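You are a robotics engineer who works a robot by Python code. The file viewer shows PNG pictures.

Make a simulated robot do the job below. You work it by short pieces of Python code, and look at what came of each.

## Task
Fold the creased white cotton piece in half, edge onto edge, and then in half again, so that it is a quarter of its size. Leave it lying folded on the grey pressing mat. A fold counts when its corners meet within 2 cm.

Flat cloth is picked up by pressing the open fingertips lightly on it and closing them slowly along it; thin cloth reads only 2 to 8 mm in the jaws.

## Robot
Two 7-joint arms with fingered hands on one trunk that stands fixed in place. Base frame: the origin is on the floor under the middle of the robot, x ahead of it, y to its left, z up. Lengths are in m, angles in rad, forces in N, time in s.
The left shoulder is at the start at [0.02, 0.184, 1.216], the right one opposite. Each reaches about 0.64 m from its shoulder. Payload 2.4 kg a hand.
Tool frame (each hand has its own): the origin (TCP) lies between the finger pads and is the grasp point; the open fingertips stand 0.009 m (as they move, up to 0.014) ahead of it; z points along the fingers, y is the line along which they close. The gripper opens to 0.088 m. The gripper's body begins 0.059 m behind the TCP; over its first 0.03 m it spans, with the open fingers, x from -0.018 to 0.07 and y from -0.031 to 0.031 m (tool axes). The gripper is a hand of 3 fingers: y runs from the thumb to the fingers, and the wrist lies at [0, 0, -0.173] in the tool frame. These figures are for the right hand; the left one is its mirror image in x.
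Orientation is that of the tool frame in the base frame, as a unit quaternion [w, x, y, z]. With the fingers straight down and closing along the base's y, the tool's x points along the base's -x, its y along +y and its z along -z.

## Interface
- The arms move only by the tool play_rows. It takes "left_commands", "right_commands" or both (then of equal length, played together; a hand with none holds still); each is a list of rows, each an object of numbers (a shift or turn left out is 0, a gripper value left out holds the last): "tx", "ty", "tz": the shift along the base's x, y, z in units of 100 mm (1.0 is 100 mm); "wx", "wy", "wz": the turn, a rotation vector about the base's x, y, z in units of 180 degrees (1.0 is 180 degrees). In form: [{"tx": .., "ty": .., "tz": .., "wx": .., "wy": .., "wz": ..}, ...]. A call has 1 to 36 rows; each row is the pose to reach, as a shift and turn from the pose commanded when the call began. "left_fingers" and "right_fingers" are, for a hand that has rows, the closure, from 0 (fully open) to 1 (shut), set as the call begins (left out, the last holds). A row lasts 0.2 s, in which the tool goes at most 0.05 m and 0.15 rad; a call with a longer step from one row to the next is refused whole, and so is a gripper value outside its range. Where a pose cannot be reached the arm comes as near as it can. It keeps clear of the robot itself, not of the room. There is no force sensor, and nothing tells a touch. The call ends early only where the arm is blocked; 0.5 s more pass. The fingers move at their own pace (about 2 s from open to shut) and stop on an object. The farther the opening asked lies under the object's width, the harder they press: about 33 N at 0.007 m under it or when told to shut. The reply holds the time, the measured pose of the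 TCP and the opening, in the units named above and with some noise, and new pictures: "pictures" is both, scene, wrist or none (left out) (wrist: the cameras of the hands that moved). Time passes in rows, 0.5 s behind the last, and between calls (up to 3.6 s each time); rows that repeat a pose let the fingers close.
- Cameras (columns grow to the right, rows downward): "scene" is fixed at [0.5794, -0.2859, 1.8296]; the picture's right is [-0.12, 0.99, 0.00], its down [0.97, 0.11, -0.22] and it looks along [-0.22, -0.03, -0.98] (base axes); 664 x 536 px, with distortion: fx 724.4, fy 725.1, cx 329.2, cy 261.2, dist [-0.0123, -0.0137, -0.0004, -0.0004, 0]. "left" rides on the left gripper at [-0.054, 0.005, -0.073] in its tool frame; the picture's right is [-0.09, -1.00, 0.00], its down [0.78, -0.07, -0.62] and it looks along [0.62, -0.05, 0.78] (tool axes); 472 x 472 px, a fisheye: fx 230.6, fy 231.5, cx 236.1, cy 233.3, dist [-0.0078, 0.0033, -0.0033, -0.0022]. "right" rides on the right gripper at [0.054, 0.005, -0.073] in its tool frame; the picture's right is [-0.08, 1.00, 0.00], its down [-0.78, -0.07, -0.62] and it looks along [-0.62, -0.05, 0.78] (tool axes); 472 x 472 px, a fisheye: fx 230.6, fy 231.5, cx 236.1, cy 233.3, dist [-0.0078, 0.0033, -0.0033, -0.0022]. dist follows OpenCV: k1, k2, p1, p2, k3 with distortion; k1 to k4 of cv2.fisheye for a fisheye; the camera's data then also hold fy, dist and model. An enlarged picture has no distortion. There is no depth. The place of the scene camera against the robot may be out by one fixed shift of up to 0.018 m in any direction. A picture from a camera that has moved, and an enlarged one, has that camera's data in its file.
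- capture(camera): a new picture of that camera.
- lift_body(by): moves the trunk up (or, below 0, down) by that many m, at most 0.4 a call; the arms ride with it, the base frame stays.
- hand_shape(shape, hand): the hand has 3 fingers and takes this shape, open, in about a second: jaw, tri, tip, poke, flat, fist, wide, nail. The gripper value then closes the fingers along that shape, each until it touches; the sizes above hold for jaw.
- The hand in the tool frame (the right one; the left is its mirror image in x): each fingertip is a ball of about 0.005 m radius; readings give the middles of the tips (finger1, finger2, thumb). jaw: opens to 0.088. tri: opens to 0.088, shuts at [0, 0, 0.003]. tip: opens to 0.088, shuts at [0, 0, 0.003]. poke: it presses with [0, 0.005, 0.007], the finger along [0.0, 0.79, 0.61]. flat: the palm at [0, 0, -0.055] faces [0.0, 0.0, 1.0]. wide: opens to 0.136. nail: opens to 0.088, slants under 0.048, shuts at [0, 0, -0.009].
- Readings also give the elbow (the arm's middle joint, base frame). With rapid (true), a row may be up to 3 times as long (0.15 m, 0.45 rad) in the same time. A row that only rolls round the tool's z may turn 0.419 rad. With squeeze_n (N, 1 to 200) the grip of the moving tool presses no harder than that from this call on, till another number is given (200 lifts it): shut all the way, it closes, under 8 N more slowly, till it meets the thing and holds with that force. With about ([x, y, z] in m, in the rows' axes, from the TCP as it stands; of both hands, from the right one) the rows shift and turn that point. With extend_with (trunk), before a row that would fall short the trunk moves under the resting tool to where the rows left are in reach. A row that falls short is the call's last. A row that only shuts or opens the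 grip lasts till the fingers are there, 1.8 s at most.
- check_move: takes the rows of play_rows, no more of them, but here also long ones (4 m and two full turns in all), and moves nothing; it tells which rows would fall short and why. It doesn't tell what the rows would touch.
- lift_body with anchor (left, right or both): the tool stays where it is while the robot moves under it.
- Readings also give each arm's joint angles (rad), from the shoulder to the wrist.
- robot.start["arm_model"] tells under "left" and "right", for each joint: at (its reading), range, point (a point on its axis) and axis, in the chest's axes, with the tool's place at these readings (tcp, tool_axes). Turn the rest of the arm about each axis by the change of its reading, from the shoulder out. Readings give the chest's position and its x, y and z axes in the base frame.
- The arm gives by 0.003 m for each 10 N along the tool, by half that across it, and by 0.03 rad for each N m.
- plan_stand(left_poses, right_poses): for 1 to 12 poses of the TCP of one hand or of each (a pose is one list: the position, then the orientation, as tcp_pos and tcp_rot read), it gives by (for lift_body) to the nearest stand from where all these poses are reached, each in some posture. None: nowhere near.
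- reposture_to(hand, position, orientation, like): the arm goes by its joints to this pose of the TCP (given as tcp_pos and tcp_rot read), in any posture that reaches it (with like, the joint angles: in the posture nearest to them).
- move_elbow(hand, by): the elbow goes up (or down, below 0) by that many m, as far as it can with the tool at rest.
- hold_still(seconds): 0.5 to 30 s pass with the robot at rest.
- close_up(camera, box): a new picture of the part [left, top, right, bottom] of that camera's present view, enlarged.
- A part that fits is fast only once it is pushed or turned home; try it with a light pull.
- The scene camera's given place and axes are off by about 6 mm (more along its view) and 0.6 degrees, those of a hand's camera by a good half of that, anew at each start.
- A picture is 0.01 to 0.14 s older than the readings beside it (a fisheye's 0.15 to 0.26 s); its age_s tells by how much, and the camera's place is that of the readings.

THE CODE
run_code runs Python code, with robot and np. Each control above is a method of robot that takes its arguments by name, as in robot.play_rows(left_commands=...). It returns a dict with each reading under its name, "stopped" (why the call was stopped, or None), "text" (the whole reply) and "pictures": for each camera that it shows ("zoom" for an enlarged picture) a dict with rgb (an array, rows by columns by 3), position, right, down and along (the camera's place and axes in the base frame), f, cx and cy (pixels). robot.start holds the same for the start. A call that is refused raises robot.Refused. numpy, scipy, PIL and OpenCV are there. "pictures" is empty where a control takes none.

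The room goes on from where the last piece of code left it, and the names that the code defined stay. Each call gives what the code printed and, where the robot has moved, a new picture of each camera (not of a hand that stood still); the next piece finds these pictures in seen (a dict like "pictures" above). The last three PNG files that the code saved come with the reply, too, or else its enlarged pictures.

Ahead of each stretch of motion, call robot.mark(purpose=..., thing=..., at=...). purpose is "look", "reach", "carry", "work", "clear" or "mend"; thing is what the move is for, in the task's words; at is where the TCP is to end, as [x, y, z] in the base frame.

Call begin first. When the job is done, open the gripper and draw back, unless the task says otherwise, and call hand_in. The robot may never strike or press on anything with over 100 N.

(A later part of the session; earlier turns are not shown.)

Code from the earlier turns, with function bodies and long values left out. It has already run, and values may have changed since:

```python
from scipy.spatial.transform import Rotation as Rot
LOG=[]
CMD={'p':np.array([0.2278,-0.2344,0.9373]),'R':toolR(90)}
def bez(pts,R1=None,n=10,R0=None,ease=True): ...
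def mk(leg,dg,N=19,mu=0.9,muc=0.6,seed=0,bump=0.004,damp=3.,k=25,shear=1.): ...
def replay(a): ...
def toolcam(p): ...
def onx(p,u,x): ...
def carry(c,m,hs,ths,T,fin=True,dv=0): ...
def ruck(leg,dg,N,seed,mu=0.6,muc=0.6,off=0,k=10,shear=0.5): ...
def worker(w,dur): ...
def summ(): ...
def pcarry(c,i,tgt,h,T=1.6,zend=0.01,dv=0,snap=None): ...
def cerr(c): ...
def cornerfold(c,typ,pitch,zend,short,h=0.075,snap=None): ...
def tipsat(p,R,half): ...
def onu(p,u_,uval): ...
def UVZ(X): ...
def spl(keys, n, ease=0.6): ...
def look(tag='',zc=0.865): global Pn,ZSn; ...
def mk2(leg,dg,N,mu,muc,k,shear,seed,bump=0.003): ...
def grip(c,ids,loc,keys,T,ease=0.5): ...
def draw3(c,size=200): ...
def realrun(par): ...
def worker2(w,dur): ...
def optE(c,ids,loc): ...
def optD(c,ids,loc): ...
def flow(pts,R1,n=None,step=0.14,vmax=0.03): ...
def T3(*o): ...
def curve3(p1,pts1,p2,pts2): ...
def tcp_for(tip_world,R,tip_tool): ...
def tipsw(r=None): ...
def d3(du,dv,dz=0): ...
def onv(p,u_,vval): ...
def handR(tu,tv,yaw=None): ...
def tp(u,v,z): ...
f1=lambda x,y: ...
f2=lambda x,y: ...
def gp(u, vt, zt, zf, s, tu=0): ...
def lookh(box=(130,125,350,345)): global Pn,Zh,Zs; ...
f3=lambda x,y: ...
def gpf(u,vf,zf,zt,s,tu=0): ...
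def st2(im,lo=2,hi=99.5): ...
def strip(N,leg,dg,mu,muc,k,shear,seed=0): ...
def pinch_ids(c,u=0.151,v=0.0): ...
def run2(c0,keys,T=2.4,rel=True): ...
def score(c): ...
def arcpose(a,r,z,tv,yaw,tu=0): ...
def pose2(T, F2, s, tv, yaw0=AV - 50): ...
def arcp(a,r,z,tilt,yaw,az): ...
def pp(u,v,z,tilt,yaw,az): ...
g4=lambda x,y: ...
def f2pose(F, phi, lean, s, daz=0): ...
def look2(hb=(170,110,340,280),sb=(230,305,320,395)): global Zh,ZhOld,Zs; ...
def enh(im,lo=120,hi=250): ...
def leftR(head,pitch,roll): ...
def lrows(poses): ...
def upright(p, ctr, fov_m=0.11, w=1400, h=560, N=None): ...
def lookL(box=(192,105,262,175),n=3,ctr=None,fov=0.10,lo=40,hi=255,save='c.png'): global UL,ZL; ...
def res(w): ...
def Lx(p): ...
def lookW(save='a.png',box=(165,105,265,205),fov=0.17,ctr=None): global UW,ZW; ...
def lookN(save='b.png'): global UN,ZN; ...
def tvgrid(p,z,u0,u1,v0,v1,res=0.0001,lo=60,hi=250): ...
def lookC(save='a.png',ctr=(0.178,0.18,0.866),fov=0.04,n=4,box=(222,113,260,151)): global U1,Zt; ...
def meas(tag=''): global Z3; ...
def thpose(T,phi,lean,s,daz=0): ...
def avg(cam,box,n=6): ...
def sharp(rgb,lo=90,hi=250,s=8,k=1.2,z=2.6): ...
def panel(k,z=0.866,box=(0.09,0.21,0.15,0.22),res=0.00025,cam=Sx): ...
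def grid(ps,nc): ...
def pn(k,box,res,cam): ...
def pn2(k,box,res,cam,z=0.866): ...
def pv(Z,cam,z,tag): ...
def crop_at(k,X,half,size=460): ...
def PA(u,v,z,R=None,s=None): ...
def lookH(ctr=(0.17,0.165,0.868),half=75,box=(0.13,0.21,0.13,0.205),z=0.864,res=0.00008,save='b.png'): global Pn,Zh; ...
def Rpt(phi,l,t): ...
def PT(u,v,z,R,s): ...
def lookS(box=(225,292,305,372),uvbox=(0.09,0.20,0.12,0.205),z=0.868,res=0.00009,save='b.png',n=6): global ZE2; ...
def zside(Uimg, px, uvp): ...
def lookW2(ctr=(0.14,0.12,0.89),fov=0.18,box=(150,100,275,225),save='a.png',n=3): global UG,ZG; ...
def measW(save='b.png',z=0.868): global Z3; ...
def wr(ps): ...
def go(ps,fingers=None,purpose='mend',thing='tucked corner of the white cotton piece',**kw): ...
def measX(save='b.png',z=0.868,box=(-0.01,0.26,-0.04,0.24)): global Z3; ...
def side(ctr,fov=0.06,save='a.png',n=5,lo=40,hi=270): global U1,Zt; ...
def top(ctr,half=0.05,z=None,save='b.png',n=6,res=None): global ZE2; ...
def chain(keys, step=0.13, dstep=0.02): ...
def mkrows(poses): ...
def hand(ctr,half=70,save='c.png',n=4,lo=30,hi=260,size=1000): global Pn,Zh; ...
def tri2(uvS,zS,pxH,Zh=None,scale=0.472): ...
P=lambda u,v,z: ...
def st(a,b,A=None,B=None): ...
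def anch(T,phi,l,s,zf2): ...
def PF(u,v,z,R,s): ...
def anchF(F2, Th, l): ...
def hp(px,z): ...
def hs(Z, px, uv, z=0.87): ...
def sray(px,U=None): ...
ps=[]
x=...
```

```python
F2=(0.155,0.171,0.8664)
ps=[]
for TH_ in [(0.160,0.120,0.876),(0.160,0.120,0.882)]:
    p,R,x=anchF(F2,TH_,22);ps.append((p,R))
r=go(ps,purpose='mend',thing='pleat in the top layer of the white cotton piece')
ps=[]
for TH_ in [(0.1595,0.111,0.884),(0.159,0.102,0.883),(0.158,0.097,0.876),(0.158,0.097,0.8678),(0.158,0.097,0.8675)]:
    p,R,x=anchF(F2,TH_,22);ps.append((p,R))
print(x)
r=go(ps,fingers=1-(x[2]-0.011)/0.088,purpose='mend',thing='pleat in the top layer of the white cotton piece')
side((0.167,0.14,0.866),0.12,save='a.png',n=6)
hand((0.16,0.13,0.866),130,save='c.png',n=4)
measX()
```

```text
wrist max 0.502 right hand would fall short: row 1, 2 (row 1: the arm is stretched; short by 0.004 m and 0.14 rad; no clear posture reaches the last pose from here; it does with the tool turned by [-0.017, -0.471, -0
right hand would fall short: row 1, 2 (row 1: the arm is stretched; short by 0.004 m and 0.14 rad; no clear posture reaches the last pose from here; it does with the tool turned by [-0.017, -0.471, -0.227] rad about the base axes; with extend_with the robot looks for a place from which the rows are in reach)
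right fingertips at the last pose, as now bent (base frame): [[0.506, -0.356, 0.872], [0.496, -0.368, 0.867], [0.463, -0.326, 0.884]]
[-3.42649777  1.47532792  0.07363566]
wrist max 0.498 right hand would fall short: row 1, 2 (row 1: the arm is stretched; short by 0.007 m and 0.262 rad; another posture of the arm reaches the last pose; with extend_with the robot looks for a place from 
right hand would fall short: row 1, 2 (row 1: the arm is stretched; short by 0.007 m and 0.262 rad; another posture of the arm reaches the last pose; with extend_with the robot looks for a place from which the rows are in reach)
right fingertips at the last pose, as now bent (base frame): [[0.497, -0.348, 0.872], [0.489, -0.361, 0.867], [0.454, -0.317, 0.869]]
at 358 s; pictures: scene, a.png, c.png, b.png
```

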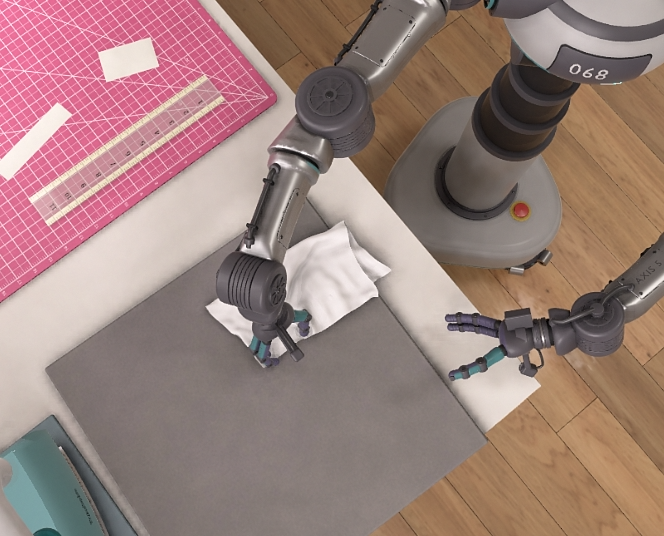

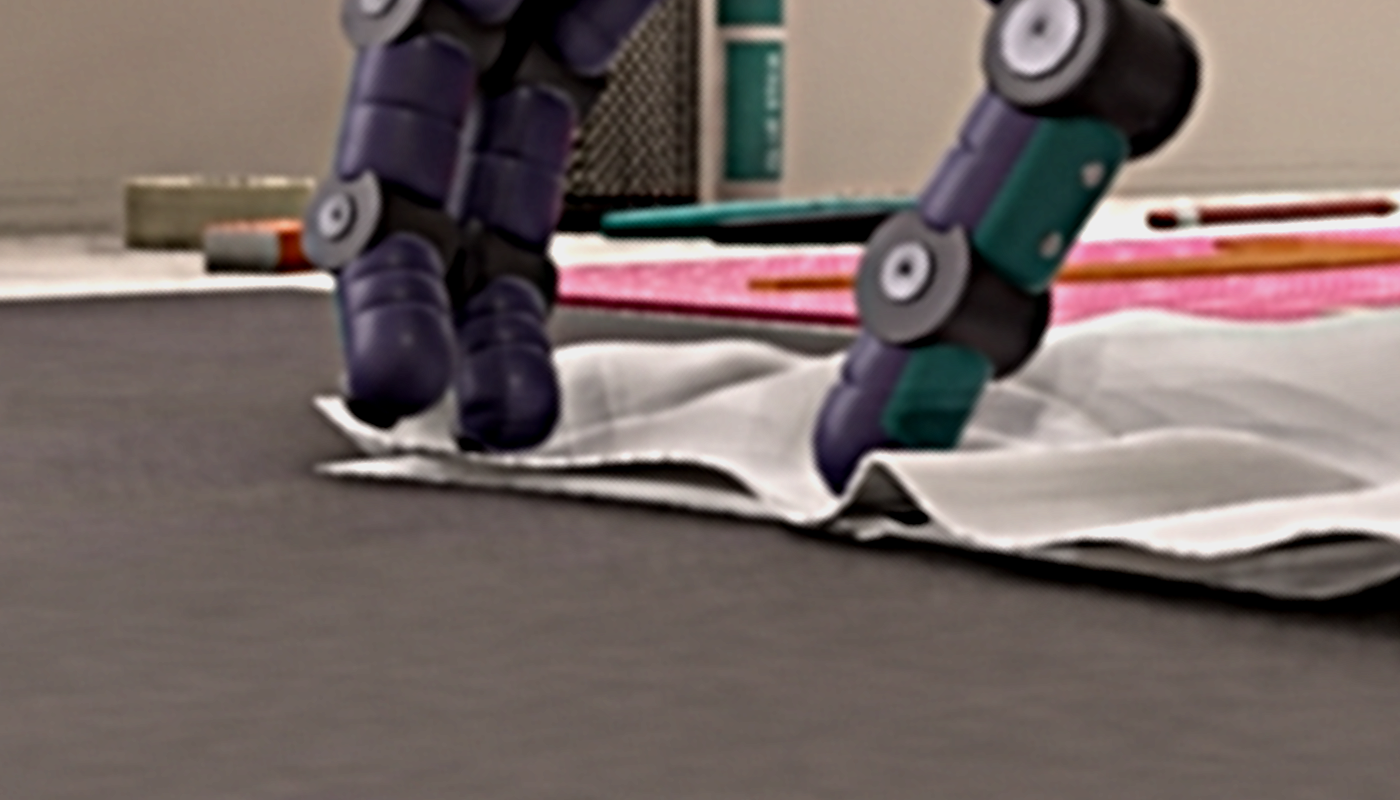

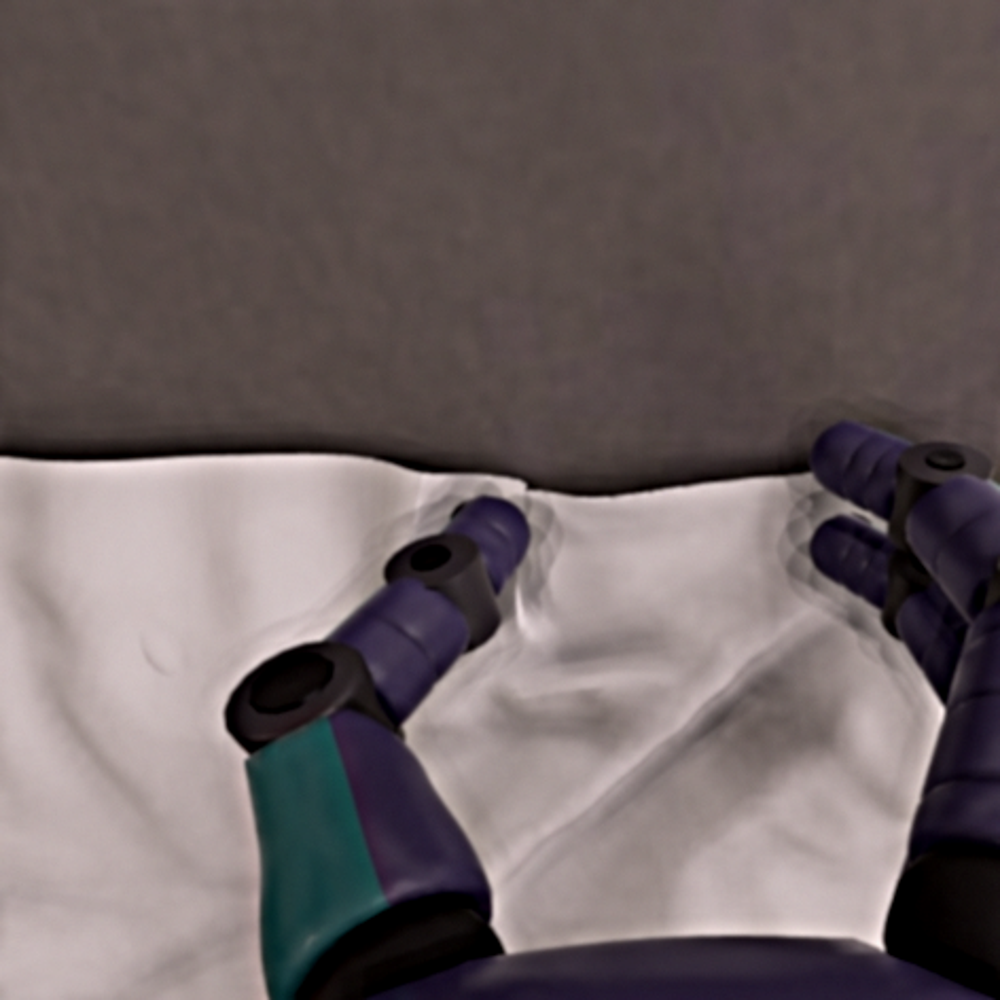

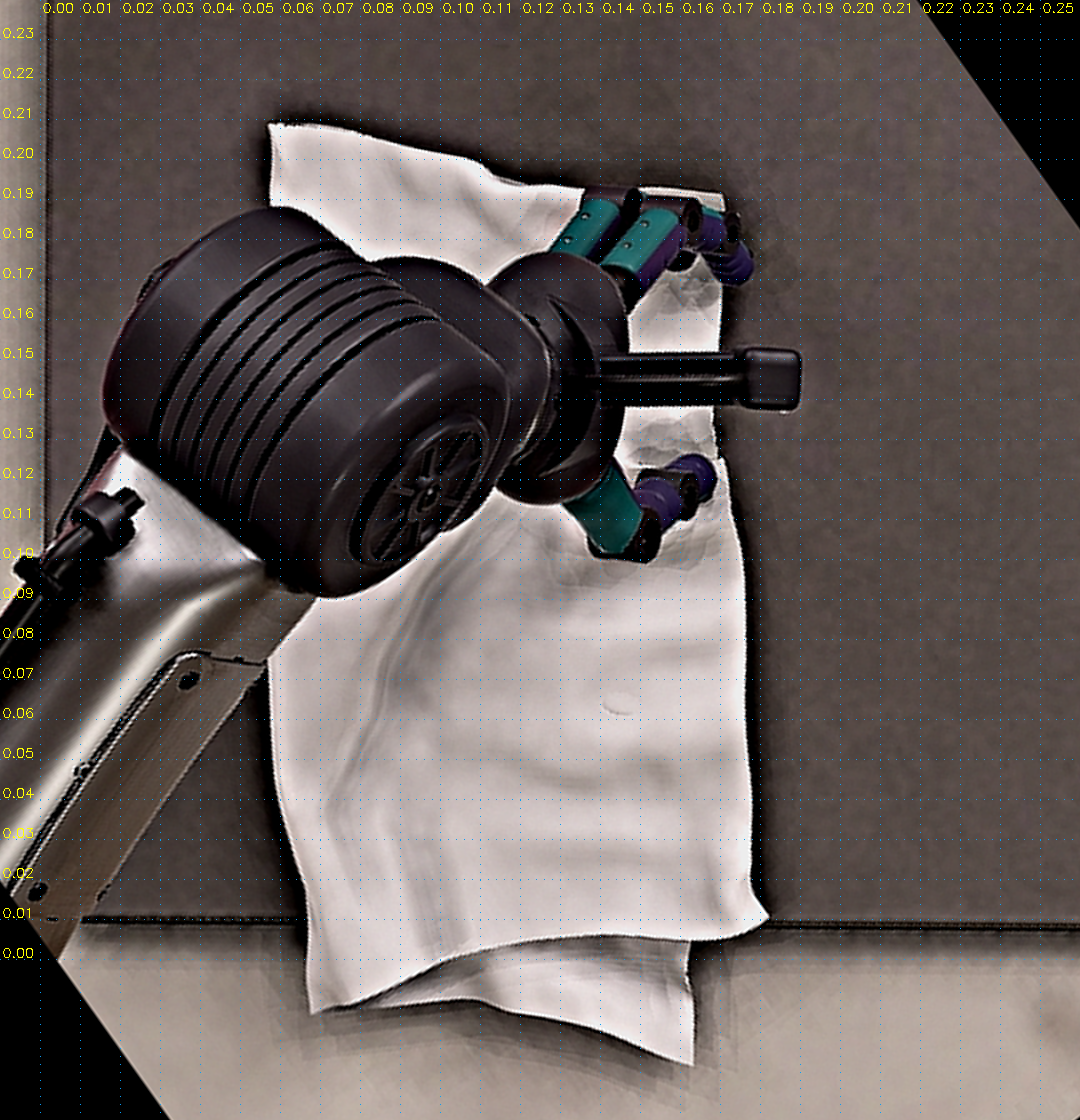

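```python
keys=[((0.160,0.120,0.8715),27),((0.160,0.120,0.8755),34),((0.160,0.120,0.879),40),((0.1595,0.111,0.881),40),((0.159,0.102,0.880),35),((0.158,0.097,0.875),28),((0.158,0.097,0.8678),22),((0.158,0.097,0.8675),22)]
ps=[]
for TH_,l in keys:
    p,R,x=anchF(F2,TH_,l);ps.append((p,R));print(x.round(3),round(wr([(p,R)]),3), round(np.linalg.norm(Rot.from_matrix(R@(ps[-2][1] if len(ps)>1 else CMD['R']).T).as_rotvec()),3))
print(robot.check_move(right_commands=mkrows(ps))['text'][:300])
```

```text
[-2.396 -1.655  0.051] 0.465 0.14
[-1.837 -5.182  0.051] 0.468 0.138
[-1.269 -8.28   0.052] 0.47 0.119
[-1.557 -8.92   0.061] 0.468 0.012
[-2.123 -7.43   0.07 ] 0.464 0.093
[-3.151 -3.753  0.074] 0.459 0.141
[-3.426  1.242  0.074] 0.451 0.136
[-3.426  1.475  0.074] 0.451 0.004
right hand would fall short: row 2, 3, 4 (row 2: the arm is stretched; short by 0.003 m and 0.14 rad; another posture of the arm reaches the last pose; with extend_with the robot looks for a place from which the rows are in reach)
right fingertips at the last pose, as now bent (base frame): [[0.497,
at 358 s; pictures: scene
```

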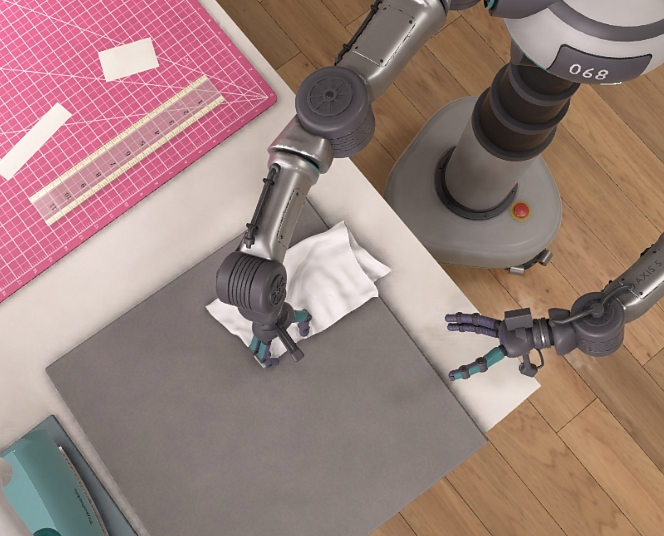

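```python
p0=CMD['p'];R0=CMD['R']
pL,RL,x=anchF(F2,(0.158,0.097,0.8676),22)
r=go([(p0+[0,0,0.007]+(pL-p0)*0.05,R0),(p0+[0,0,0.013]+(pL-p0)*0.15,R0)],purpose='mend',thing='pleat in the top layer of the white cotton piece')
side((0.167,0.14,0.866),0.12,save='b.png',n=4)
ps=[(p0+[0,0,0.015]+(pL-p0)*0.55,RL),(pL+[0,0,0.013],RL),(pL+[0,0,0.007],RL),(pL,RL),(pL,RL)]
r=go(ps,fingers=1-(x[2]-0.011)/0.088,purpose='mend',thing='pleat in the top layer of the white cotton piece')
side((0.167,0.14,0.866),0.12,save='a.png',n=6)
measX(save='c.png')
```

```text
wrist max 0.460 every row is in reach
t 358.9 stop None pos [0.4807, -0.345, 0.8855] rot [-0.049, 0.908, 0.38, 0.171] open 0.0366
 tips [[0.0086, 0.0243, 0.0038], [-0.0075, 0.0236, 0.0041], [-0.0001, -0.0246, 0.0025]] q [1.484, 0.693, 1.824, 0.529, -1.504, -1.379, 0.581] elbow [0.2206, -0.3204, 1.044] chest [0.0004, -0.0009, 1.0532]
 err mm [ 0.6 -0.8  0.8] deg [ 0.14 -0.36 -0.03]
 tips uvz [[0.1705, 0.1683, 0.8859], [0.1555, 0.1686, 0.88], [0.1595, 0.12, 0.8821]]
wrist max 0.455 every row is in reach
t 360.1 stop None pos [0.4732, -0.337, 0.8728] rot [-0.058, 0.904, 0.383, 0.183] open 0.0612
 tips [[0.0085, 0.0355, 0.0046], [-0.008, 0.0375, 0.0029], [0.0006, -0.0375, 0.0024]] q [1.424, 0.784, 1.826, 0.712, -1.471, -1.323, 0.651] elbow [0.2047, -0.3352, 1.0323] chest [0.0, -0.0007, 1.0532]
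 err mm [0.3 0.6 1.5] deg [-0.41 -0.47 -0.1 ]
 tips uvz [[0.1714, 0.1684, 0.873], [0.1556, 0.1715, 0.8684], [0.159, 0.0961, 0.8695]]
at 360 s; pictures: scene, right, b.png, a.png, c.png
```

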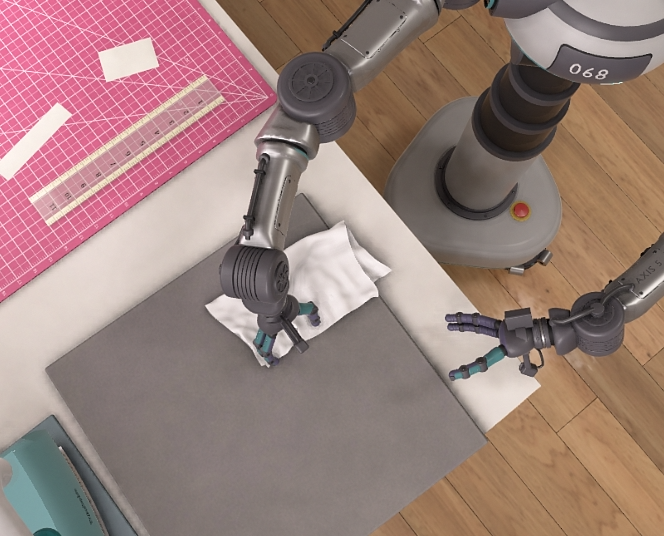

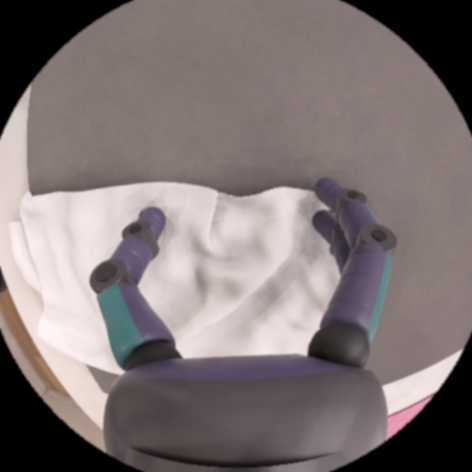

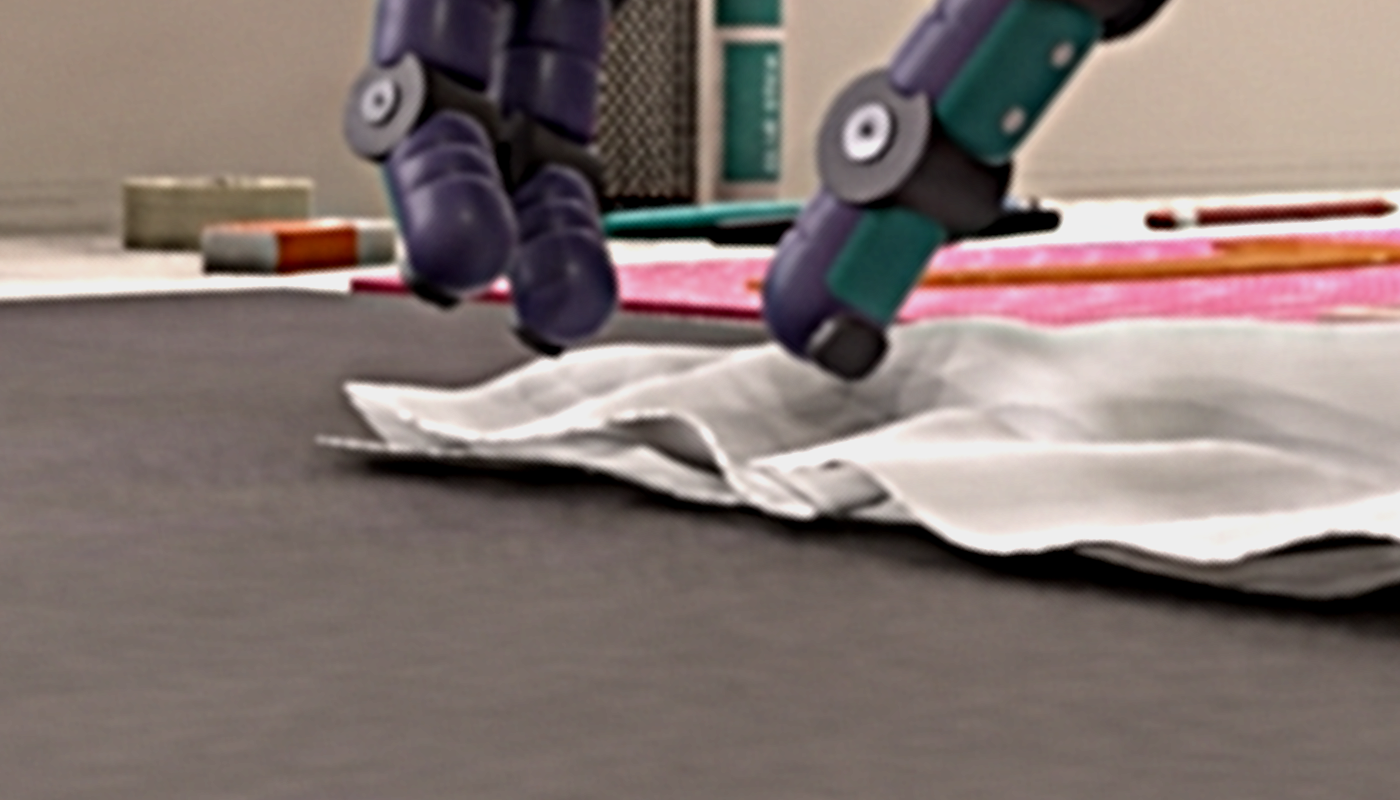

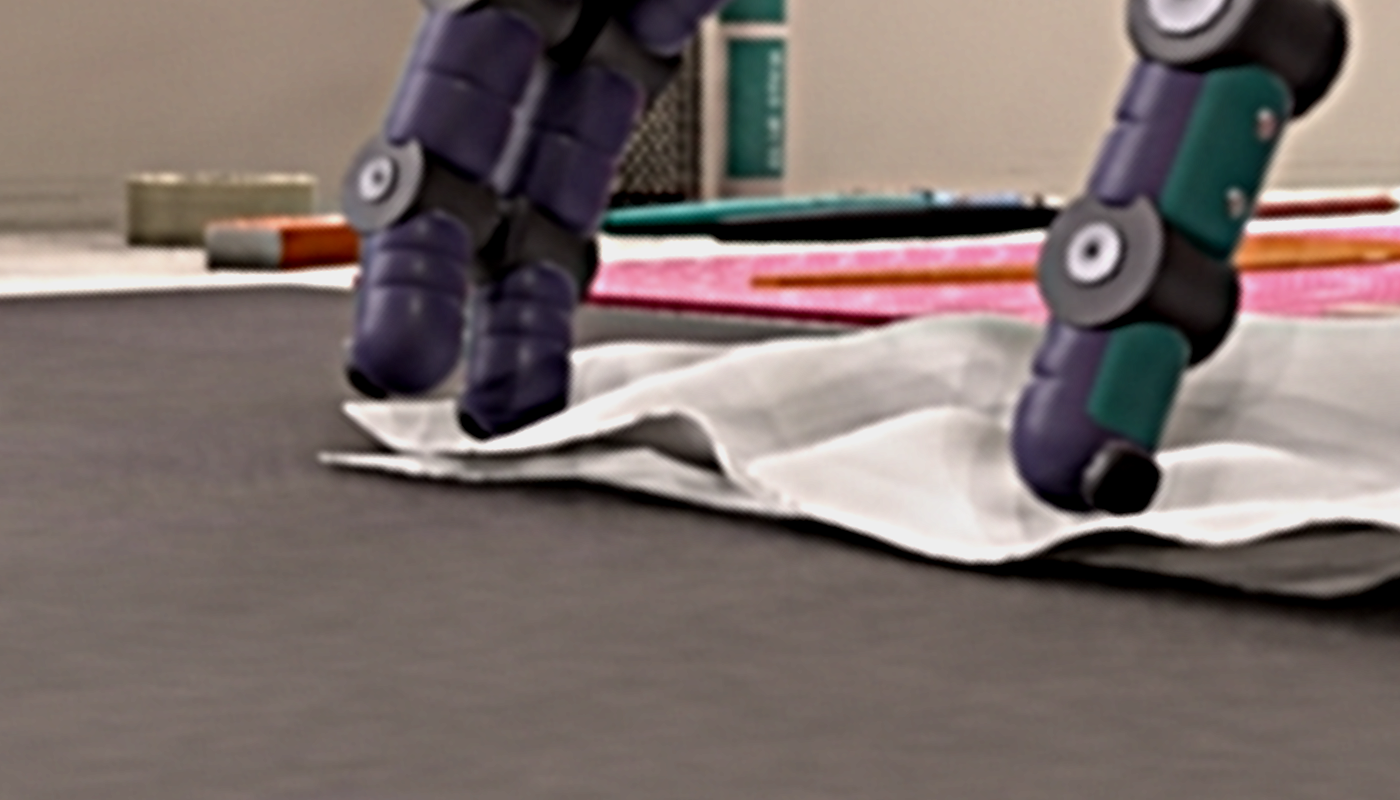

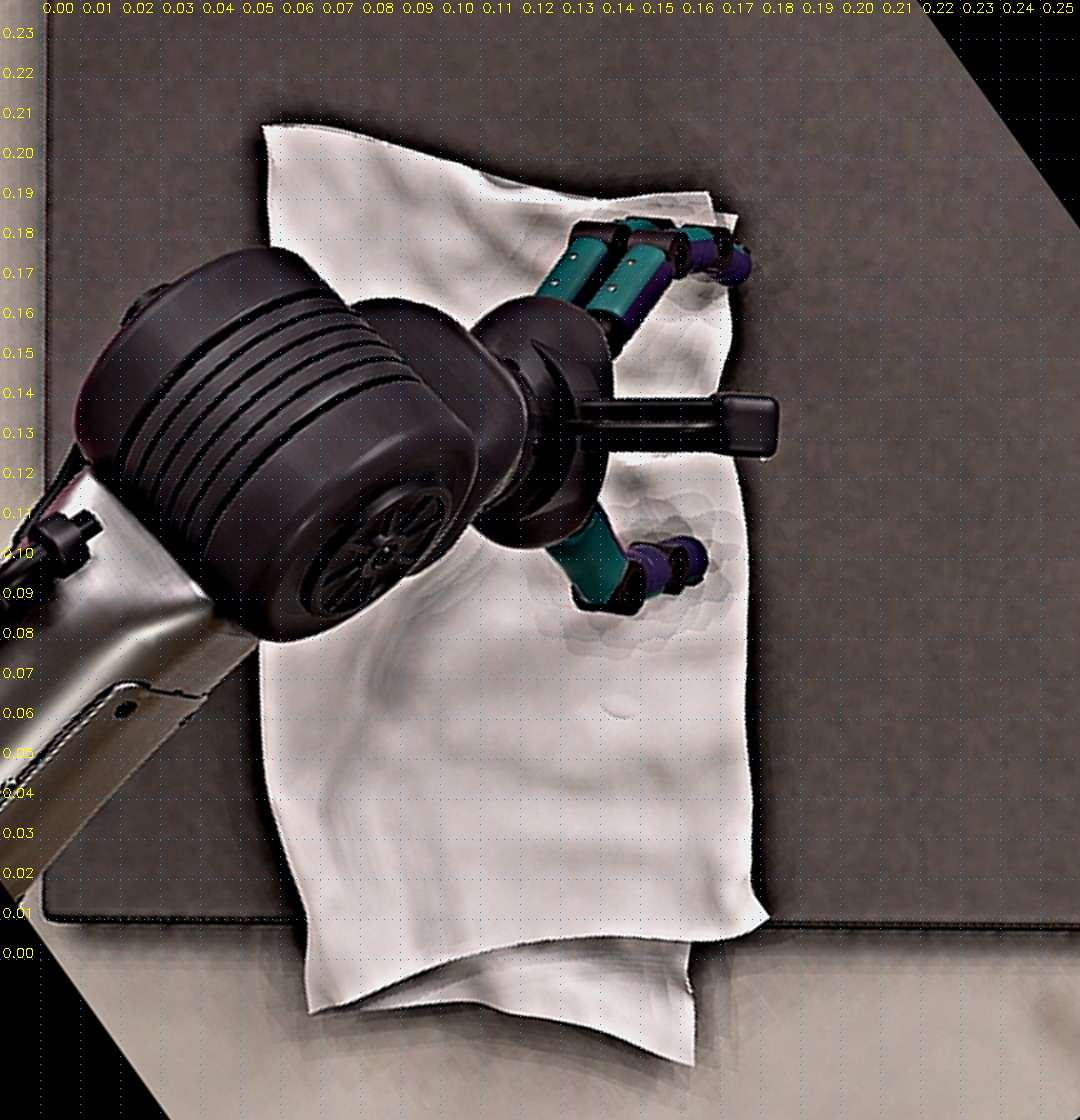

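```python
F2=(0.155,0.171,0.8658)
ps=[]
for TH_ in [(0.157,0.090,0.867),(0.155,0.081,0.867),(0.153,0.073,0.867),(0.153,0.072,0.867),(0.153,0.072,0.867)]:
    p,R,x=anchF(F2,TH_,22);ps.append((p,R))
print(x)
r=go(ps,fingers=0.0,purpose='mend',thing='pleat in the top layer of the white cotton piece')
side((0.167,0.13,0.866),0.13,save='a.png',n=6)
hand((0.16,0.12,0.866),150,save='c.png',n=4)
measX()
```

```text
[-5.45330741  1.04281014  0.0987038 ]
wrist max 0.448 every row is in reach
t 361.5 stop None pos [0.4628, -0.3306, 0.8702] rot [-0.066, 0.898, 0.397, 0.18] open 0.0875
 tips [[0.0081, 0.0487, 0.0032], [-0.0085, 0.0525, 0.002], [-0.0004, -0.0529, 0.0012]] q [1.358, 0.841, 1.923, 0.855, -1.525, -1.351, 0.695] elbow [0.1952, -0.3439, 1.0253] chest [0.0003, -0.0008, 1.0536]
 err mm [ 0.2 -0.6 -0.5] deg [-0.2  -0.3  -0.23]
 tips uvz [[0.1694, 0.1695, 0.8715], [0.154, 0.1748, 0.8664], [0.1516, 0.0691, 0.8676]]
at 361 s; pictures: scene, right, a.png, c.png, b.png
```

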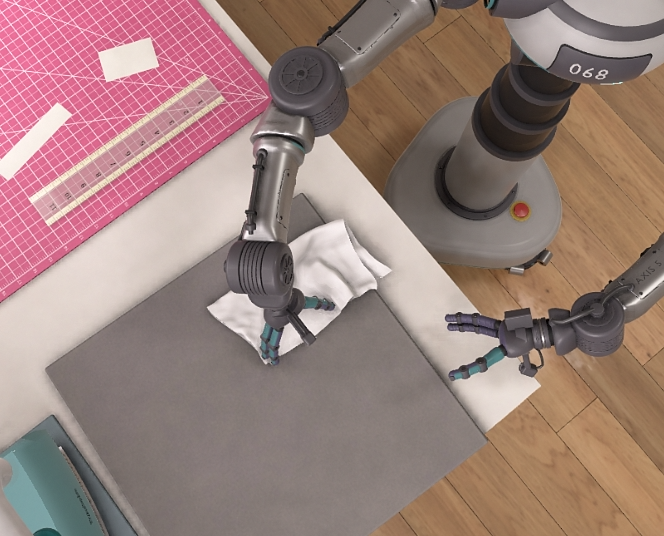

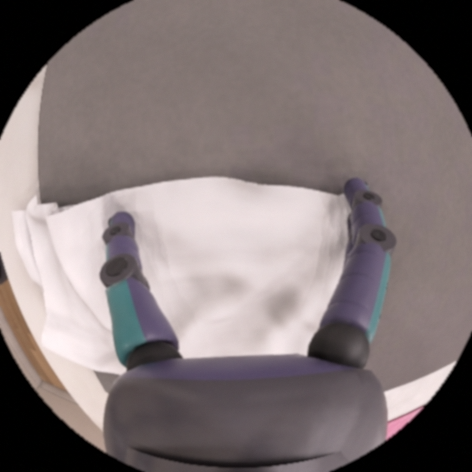

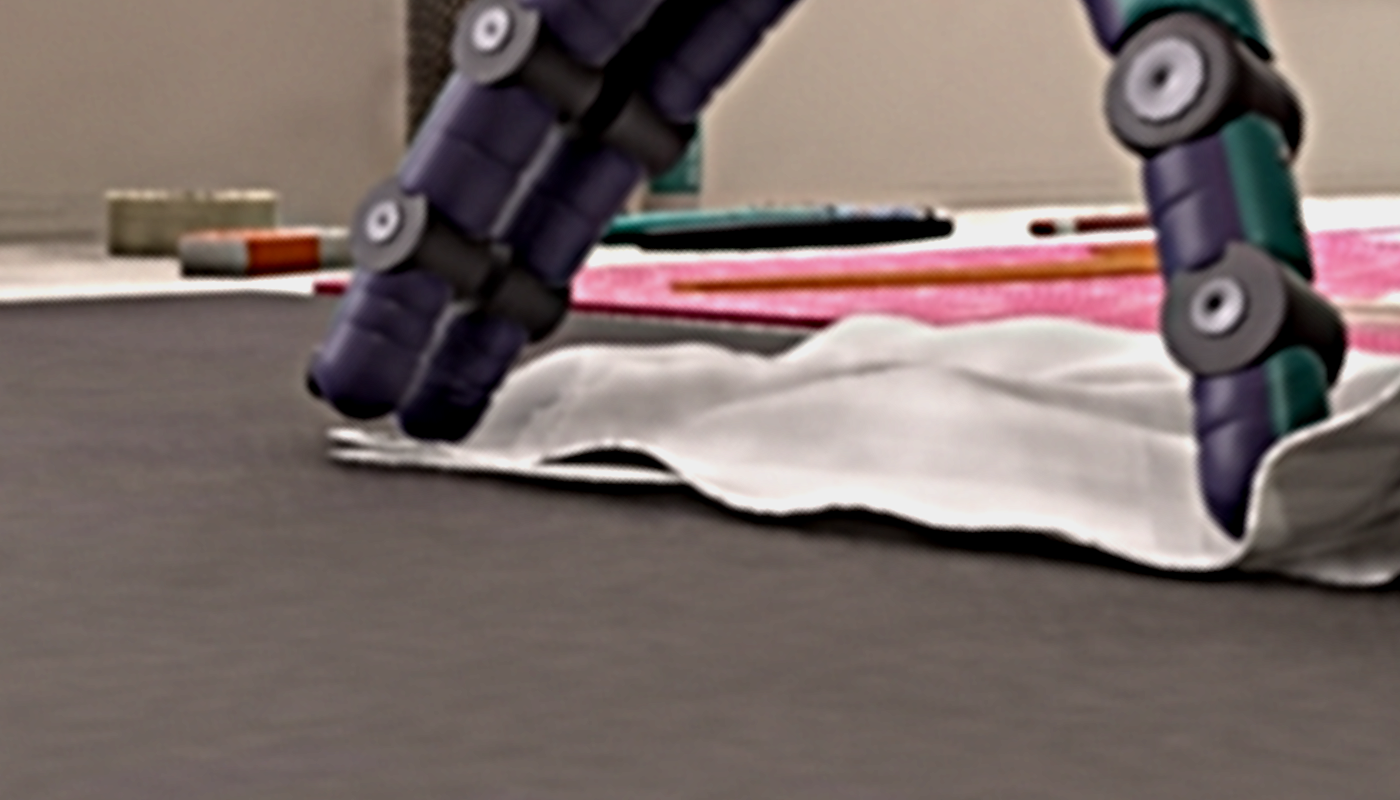

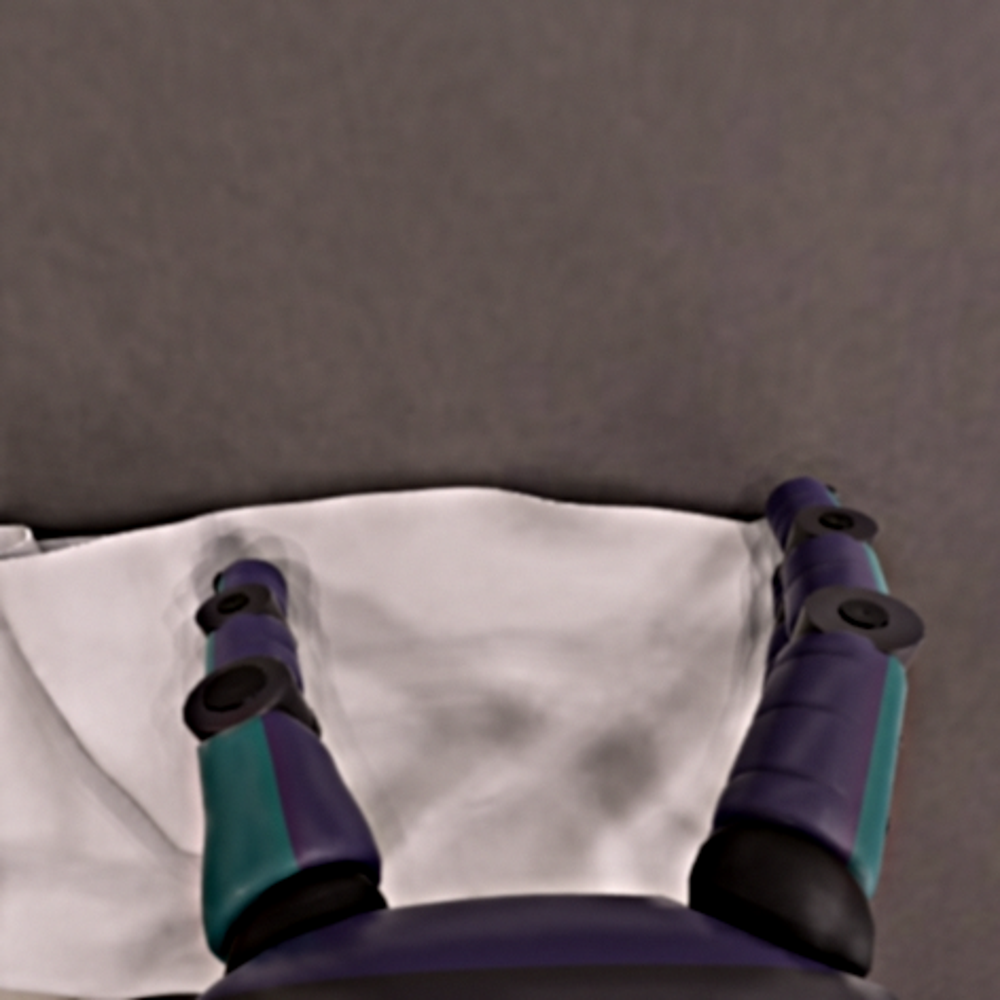

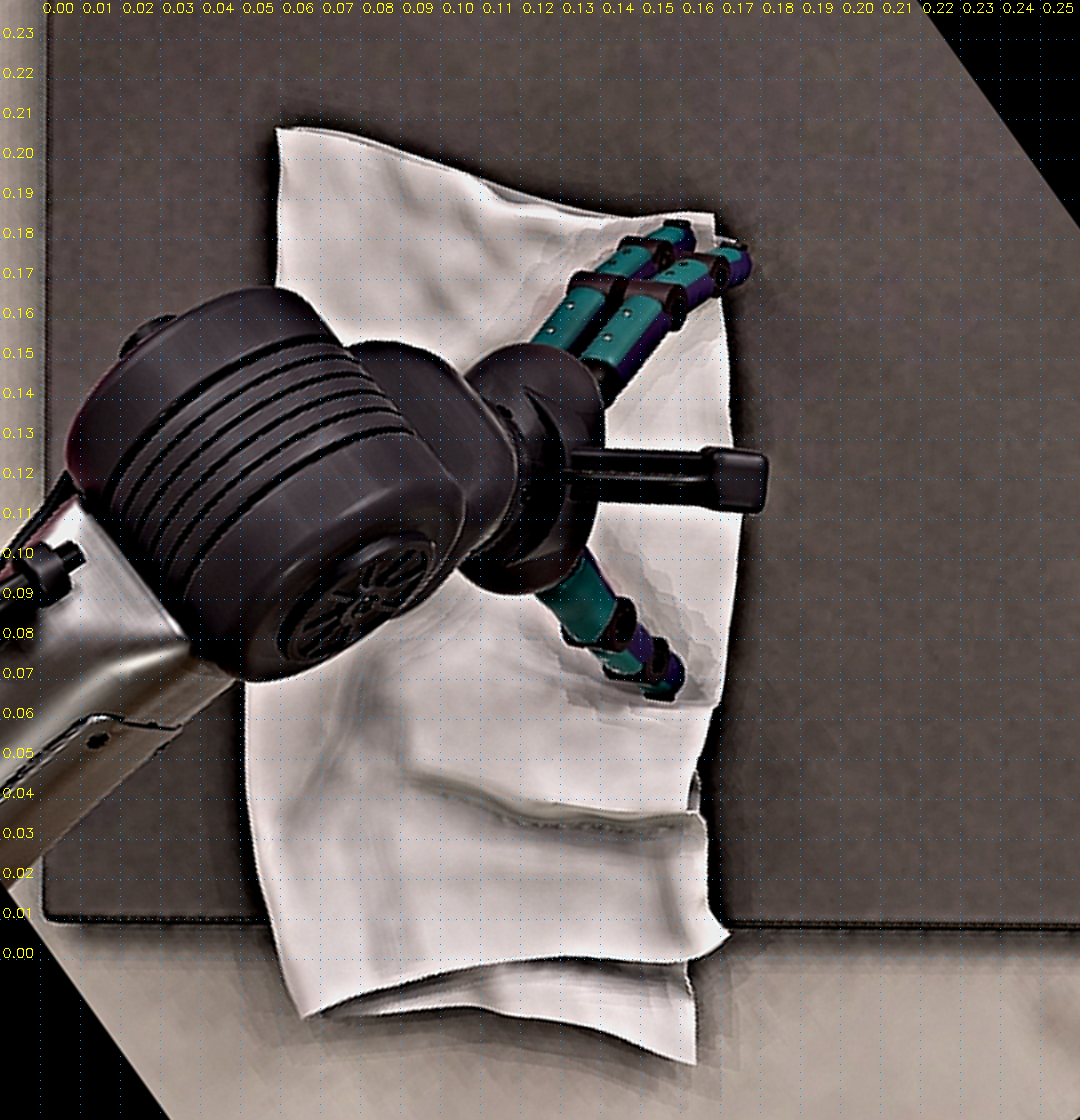

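```python
p0=CMD['p'];R0=CMD['R']
F2=(0.153,0.097,0.8662)
pL,RL,x=anchF(F2,(0.149,0.027,0.8675),14);print(x)
r=go([(p0+[0,0,0.012],R0),(p0+[0,0,0.028]+(pL-p0)*0.03,R0)],purpose='mend',thing='ridge in the top layer of the white cotton piece')
p1=CMD['p']
ps=bez([p1,p1+(pL-p0)*0.5+[0,0,0.012],pL+[0,0,0.04],pL+[0,0,0.008]],RL,n=6,ease=False)+[(pL+[0,0,0.001],RL),(pL,RL)]
r=go(ps,fingers=1-(x[2]-0.011)/0.088,purpose='mend',thing='ridge in the top layer of the white cotton piece')
side((0.167,0.10,0.866),0.2,save='a.png',n=6)
hand((0.155,0.04,0.866),150,save='c.png',n=4)
measX()
```

```text
[-9.62675285  0.52247783  0.06966843]
wrist max 0.441 every row is in reach
t 362.3 stop None pos [0.4609, -0.3293, 0.8969] rot [-0.066, 0.898, 0.397, 0.18] open 0.0871
 tips [[0.0081, 0.0487, 0.0032], [-0.0078, 0.0476, 0.0045], [-0.0002, -0.05, 0.0026]] q [1.424, 0.864, 1.909, 0.901, -1.518, -1.408, 0.737] elbow [0.1932, -0.3499, 1.0369] chest [0.0003, -0.0009, 1.0536]
 err mm [-0.4 -0.6 -1.8] deg [-0.2  -0.3  -0.23]
 tips uvz [[0.1689, 0.1672, 0.8982], [0.1546, 0.1676, 0.891], [0.152, 0.0698, 0.8932]]
wrist max 0.427 every row is in reach
t 364.1 stop None pos [0.4209, -0.2858, 0.8731] rot [-0.047, 0.891, 0.436, 0.115] open 0.0595
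 tips [[0.0079, 0.0349, 0.0041], [-0.0085, 0.0354, 0.0028], [-0.0004, -0.0354, 0.0035]] q [1.391, 0.963, 1.799, 1.309, -1.569, -1.407, 0.984] elbow [0.1745, -0.3642, 1.0326] chest [0.0, -0.0008, 1.0537]
 err mm [0.3 1.6 2.4] deg [-0.07 -0.49  0.2 ]
 tips uvz [[0.1699, 0.0934, 0.8716], [0.154, 0.0967, 0.8689], [0.1498, 0.0255, 0.869]]
at 364 s; pictures: scene, right, a.png, c.png, b.png
```

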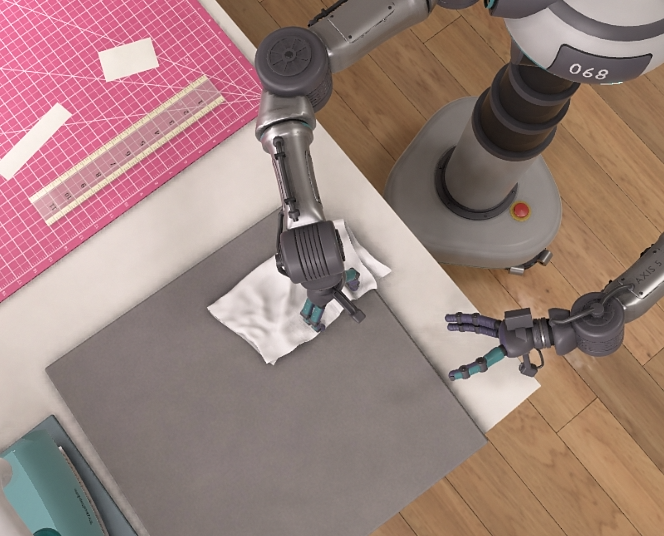

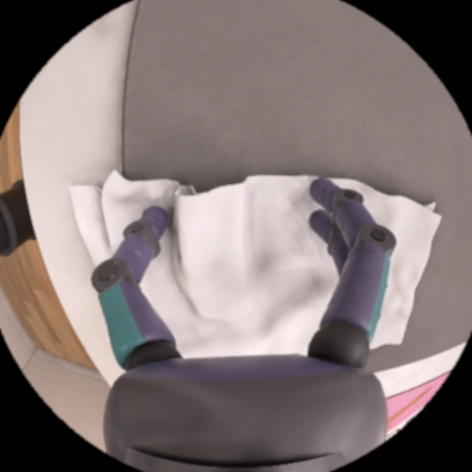

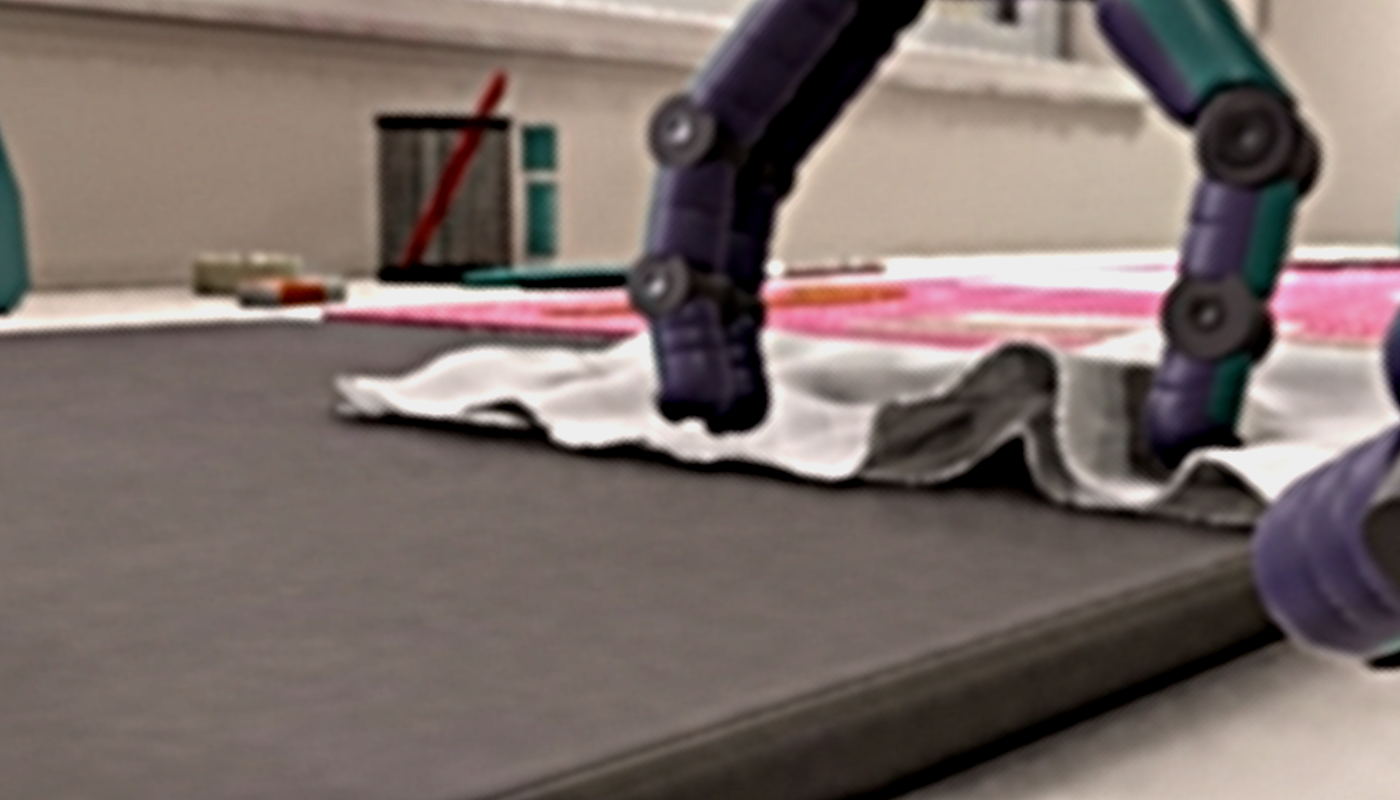

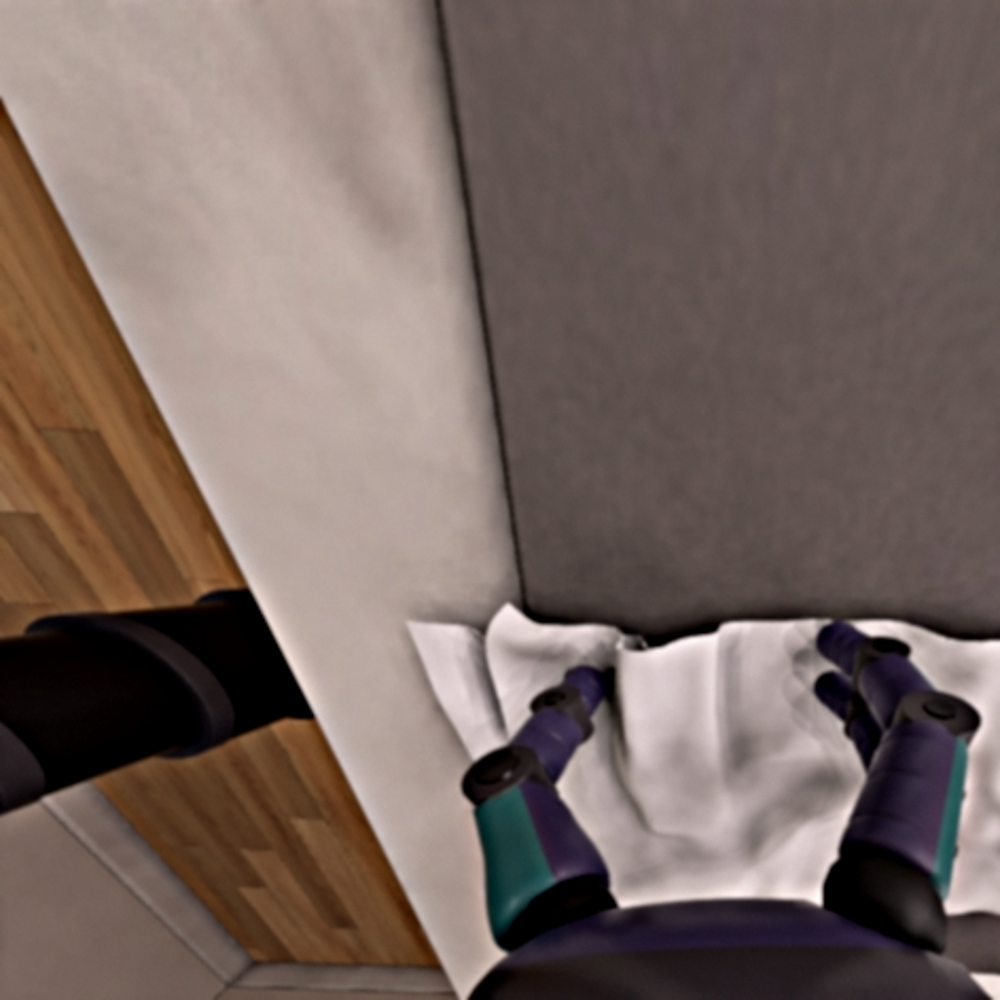

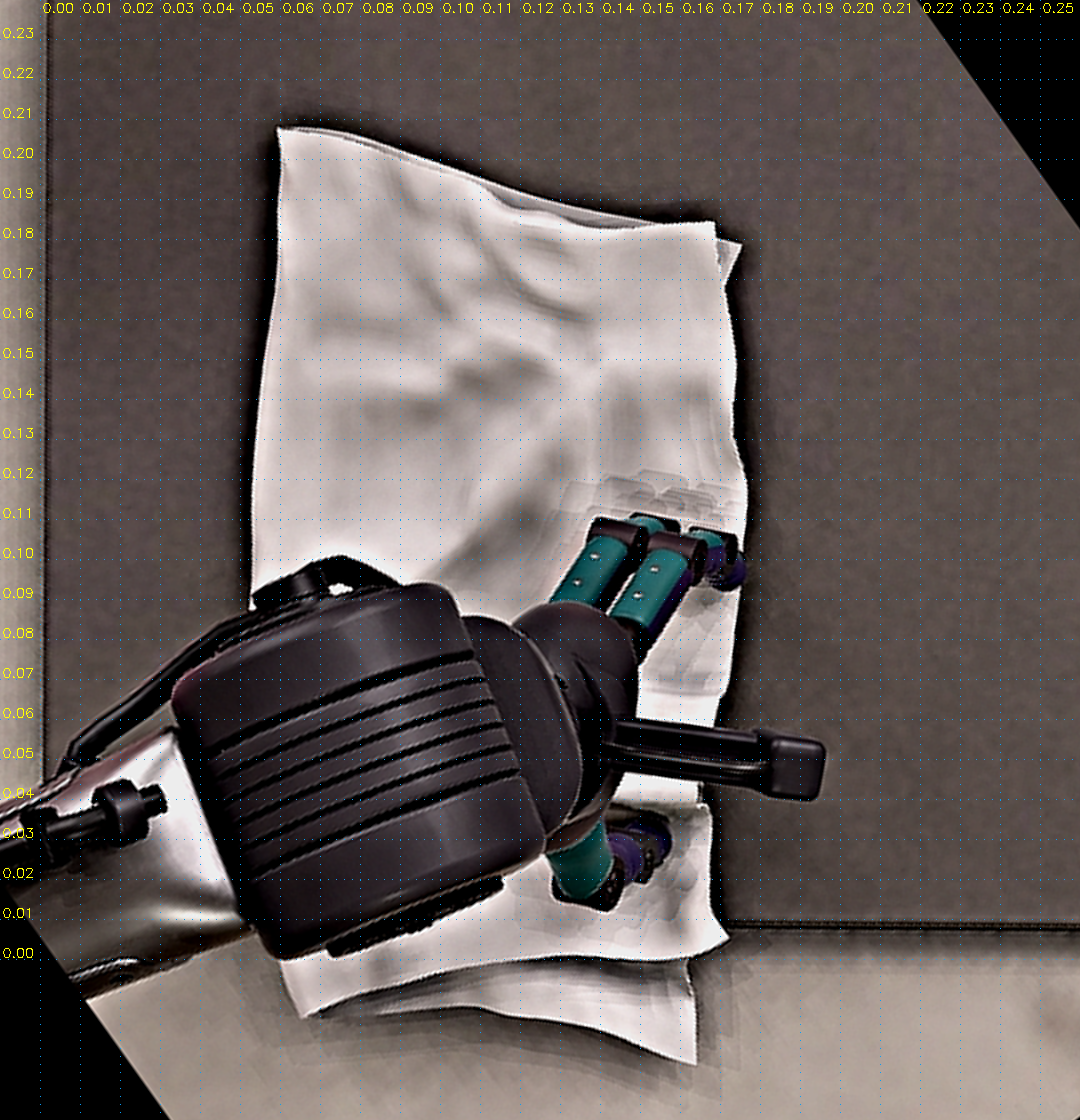

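```python
ps=[]
for TH_ in [(0.147,0.020,0.8676),(0.145,0.013,0.8676),(0.1435,0.0085,0.8676),(0.1435,0.0085,0.8676)]:
    p,R,x=anchF(F2,TH_,14);ps.append((p,R))
print(x)
r=go(ps,fingers=1-(x[2]-0.011)/0.088,purpose='mend',thing='ridge in the top layer of the white cotton piece')
side((0.167,0.10,0.866),0.2,save='a.png',n=6)
hand((0.155,0.01,0.866),90,save='c.png',n=4)
measX()
```

```text
[-11.13001543   0.34596398   0.08865924]
wrist max 0.395 every row is in reach
t 365.3 stop None pos [0.4121, -0.2825, 0.871] rot [-0.051, 0.887, 0.444, 0.113] open 0.0781
 tips [[0.008, 0.0443, 0.004], [-0.008, 0.0473, 0.0023], [-0.0003, -0.0444, 0.0027]] q [1.384, 0.993, 1.794, 1.379, -1.562, -1.4, 1.005] elbow [0.1707, -0.3708, 1.0322] chest [0.0003, -0.0009, 1.0537]
 err mm [-0.2 -0.2  0.2] deg [ 0.06 -0.32 -0.22]
 tips uvz [[0.168, 0.094, 0.8695], [0.153, 0.0999, 0.8673], [0.143, 0.0085, 0.8679]]
at 366 s; pictures: scene, right, a.png, c.png, b.png
```

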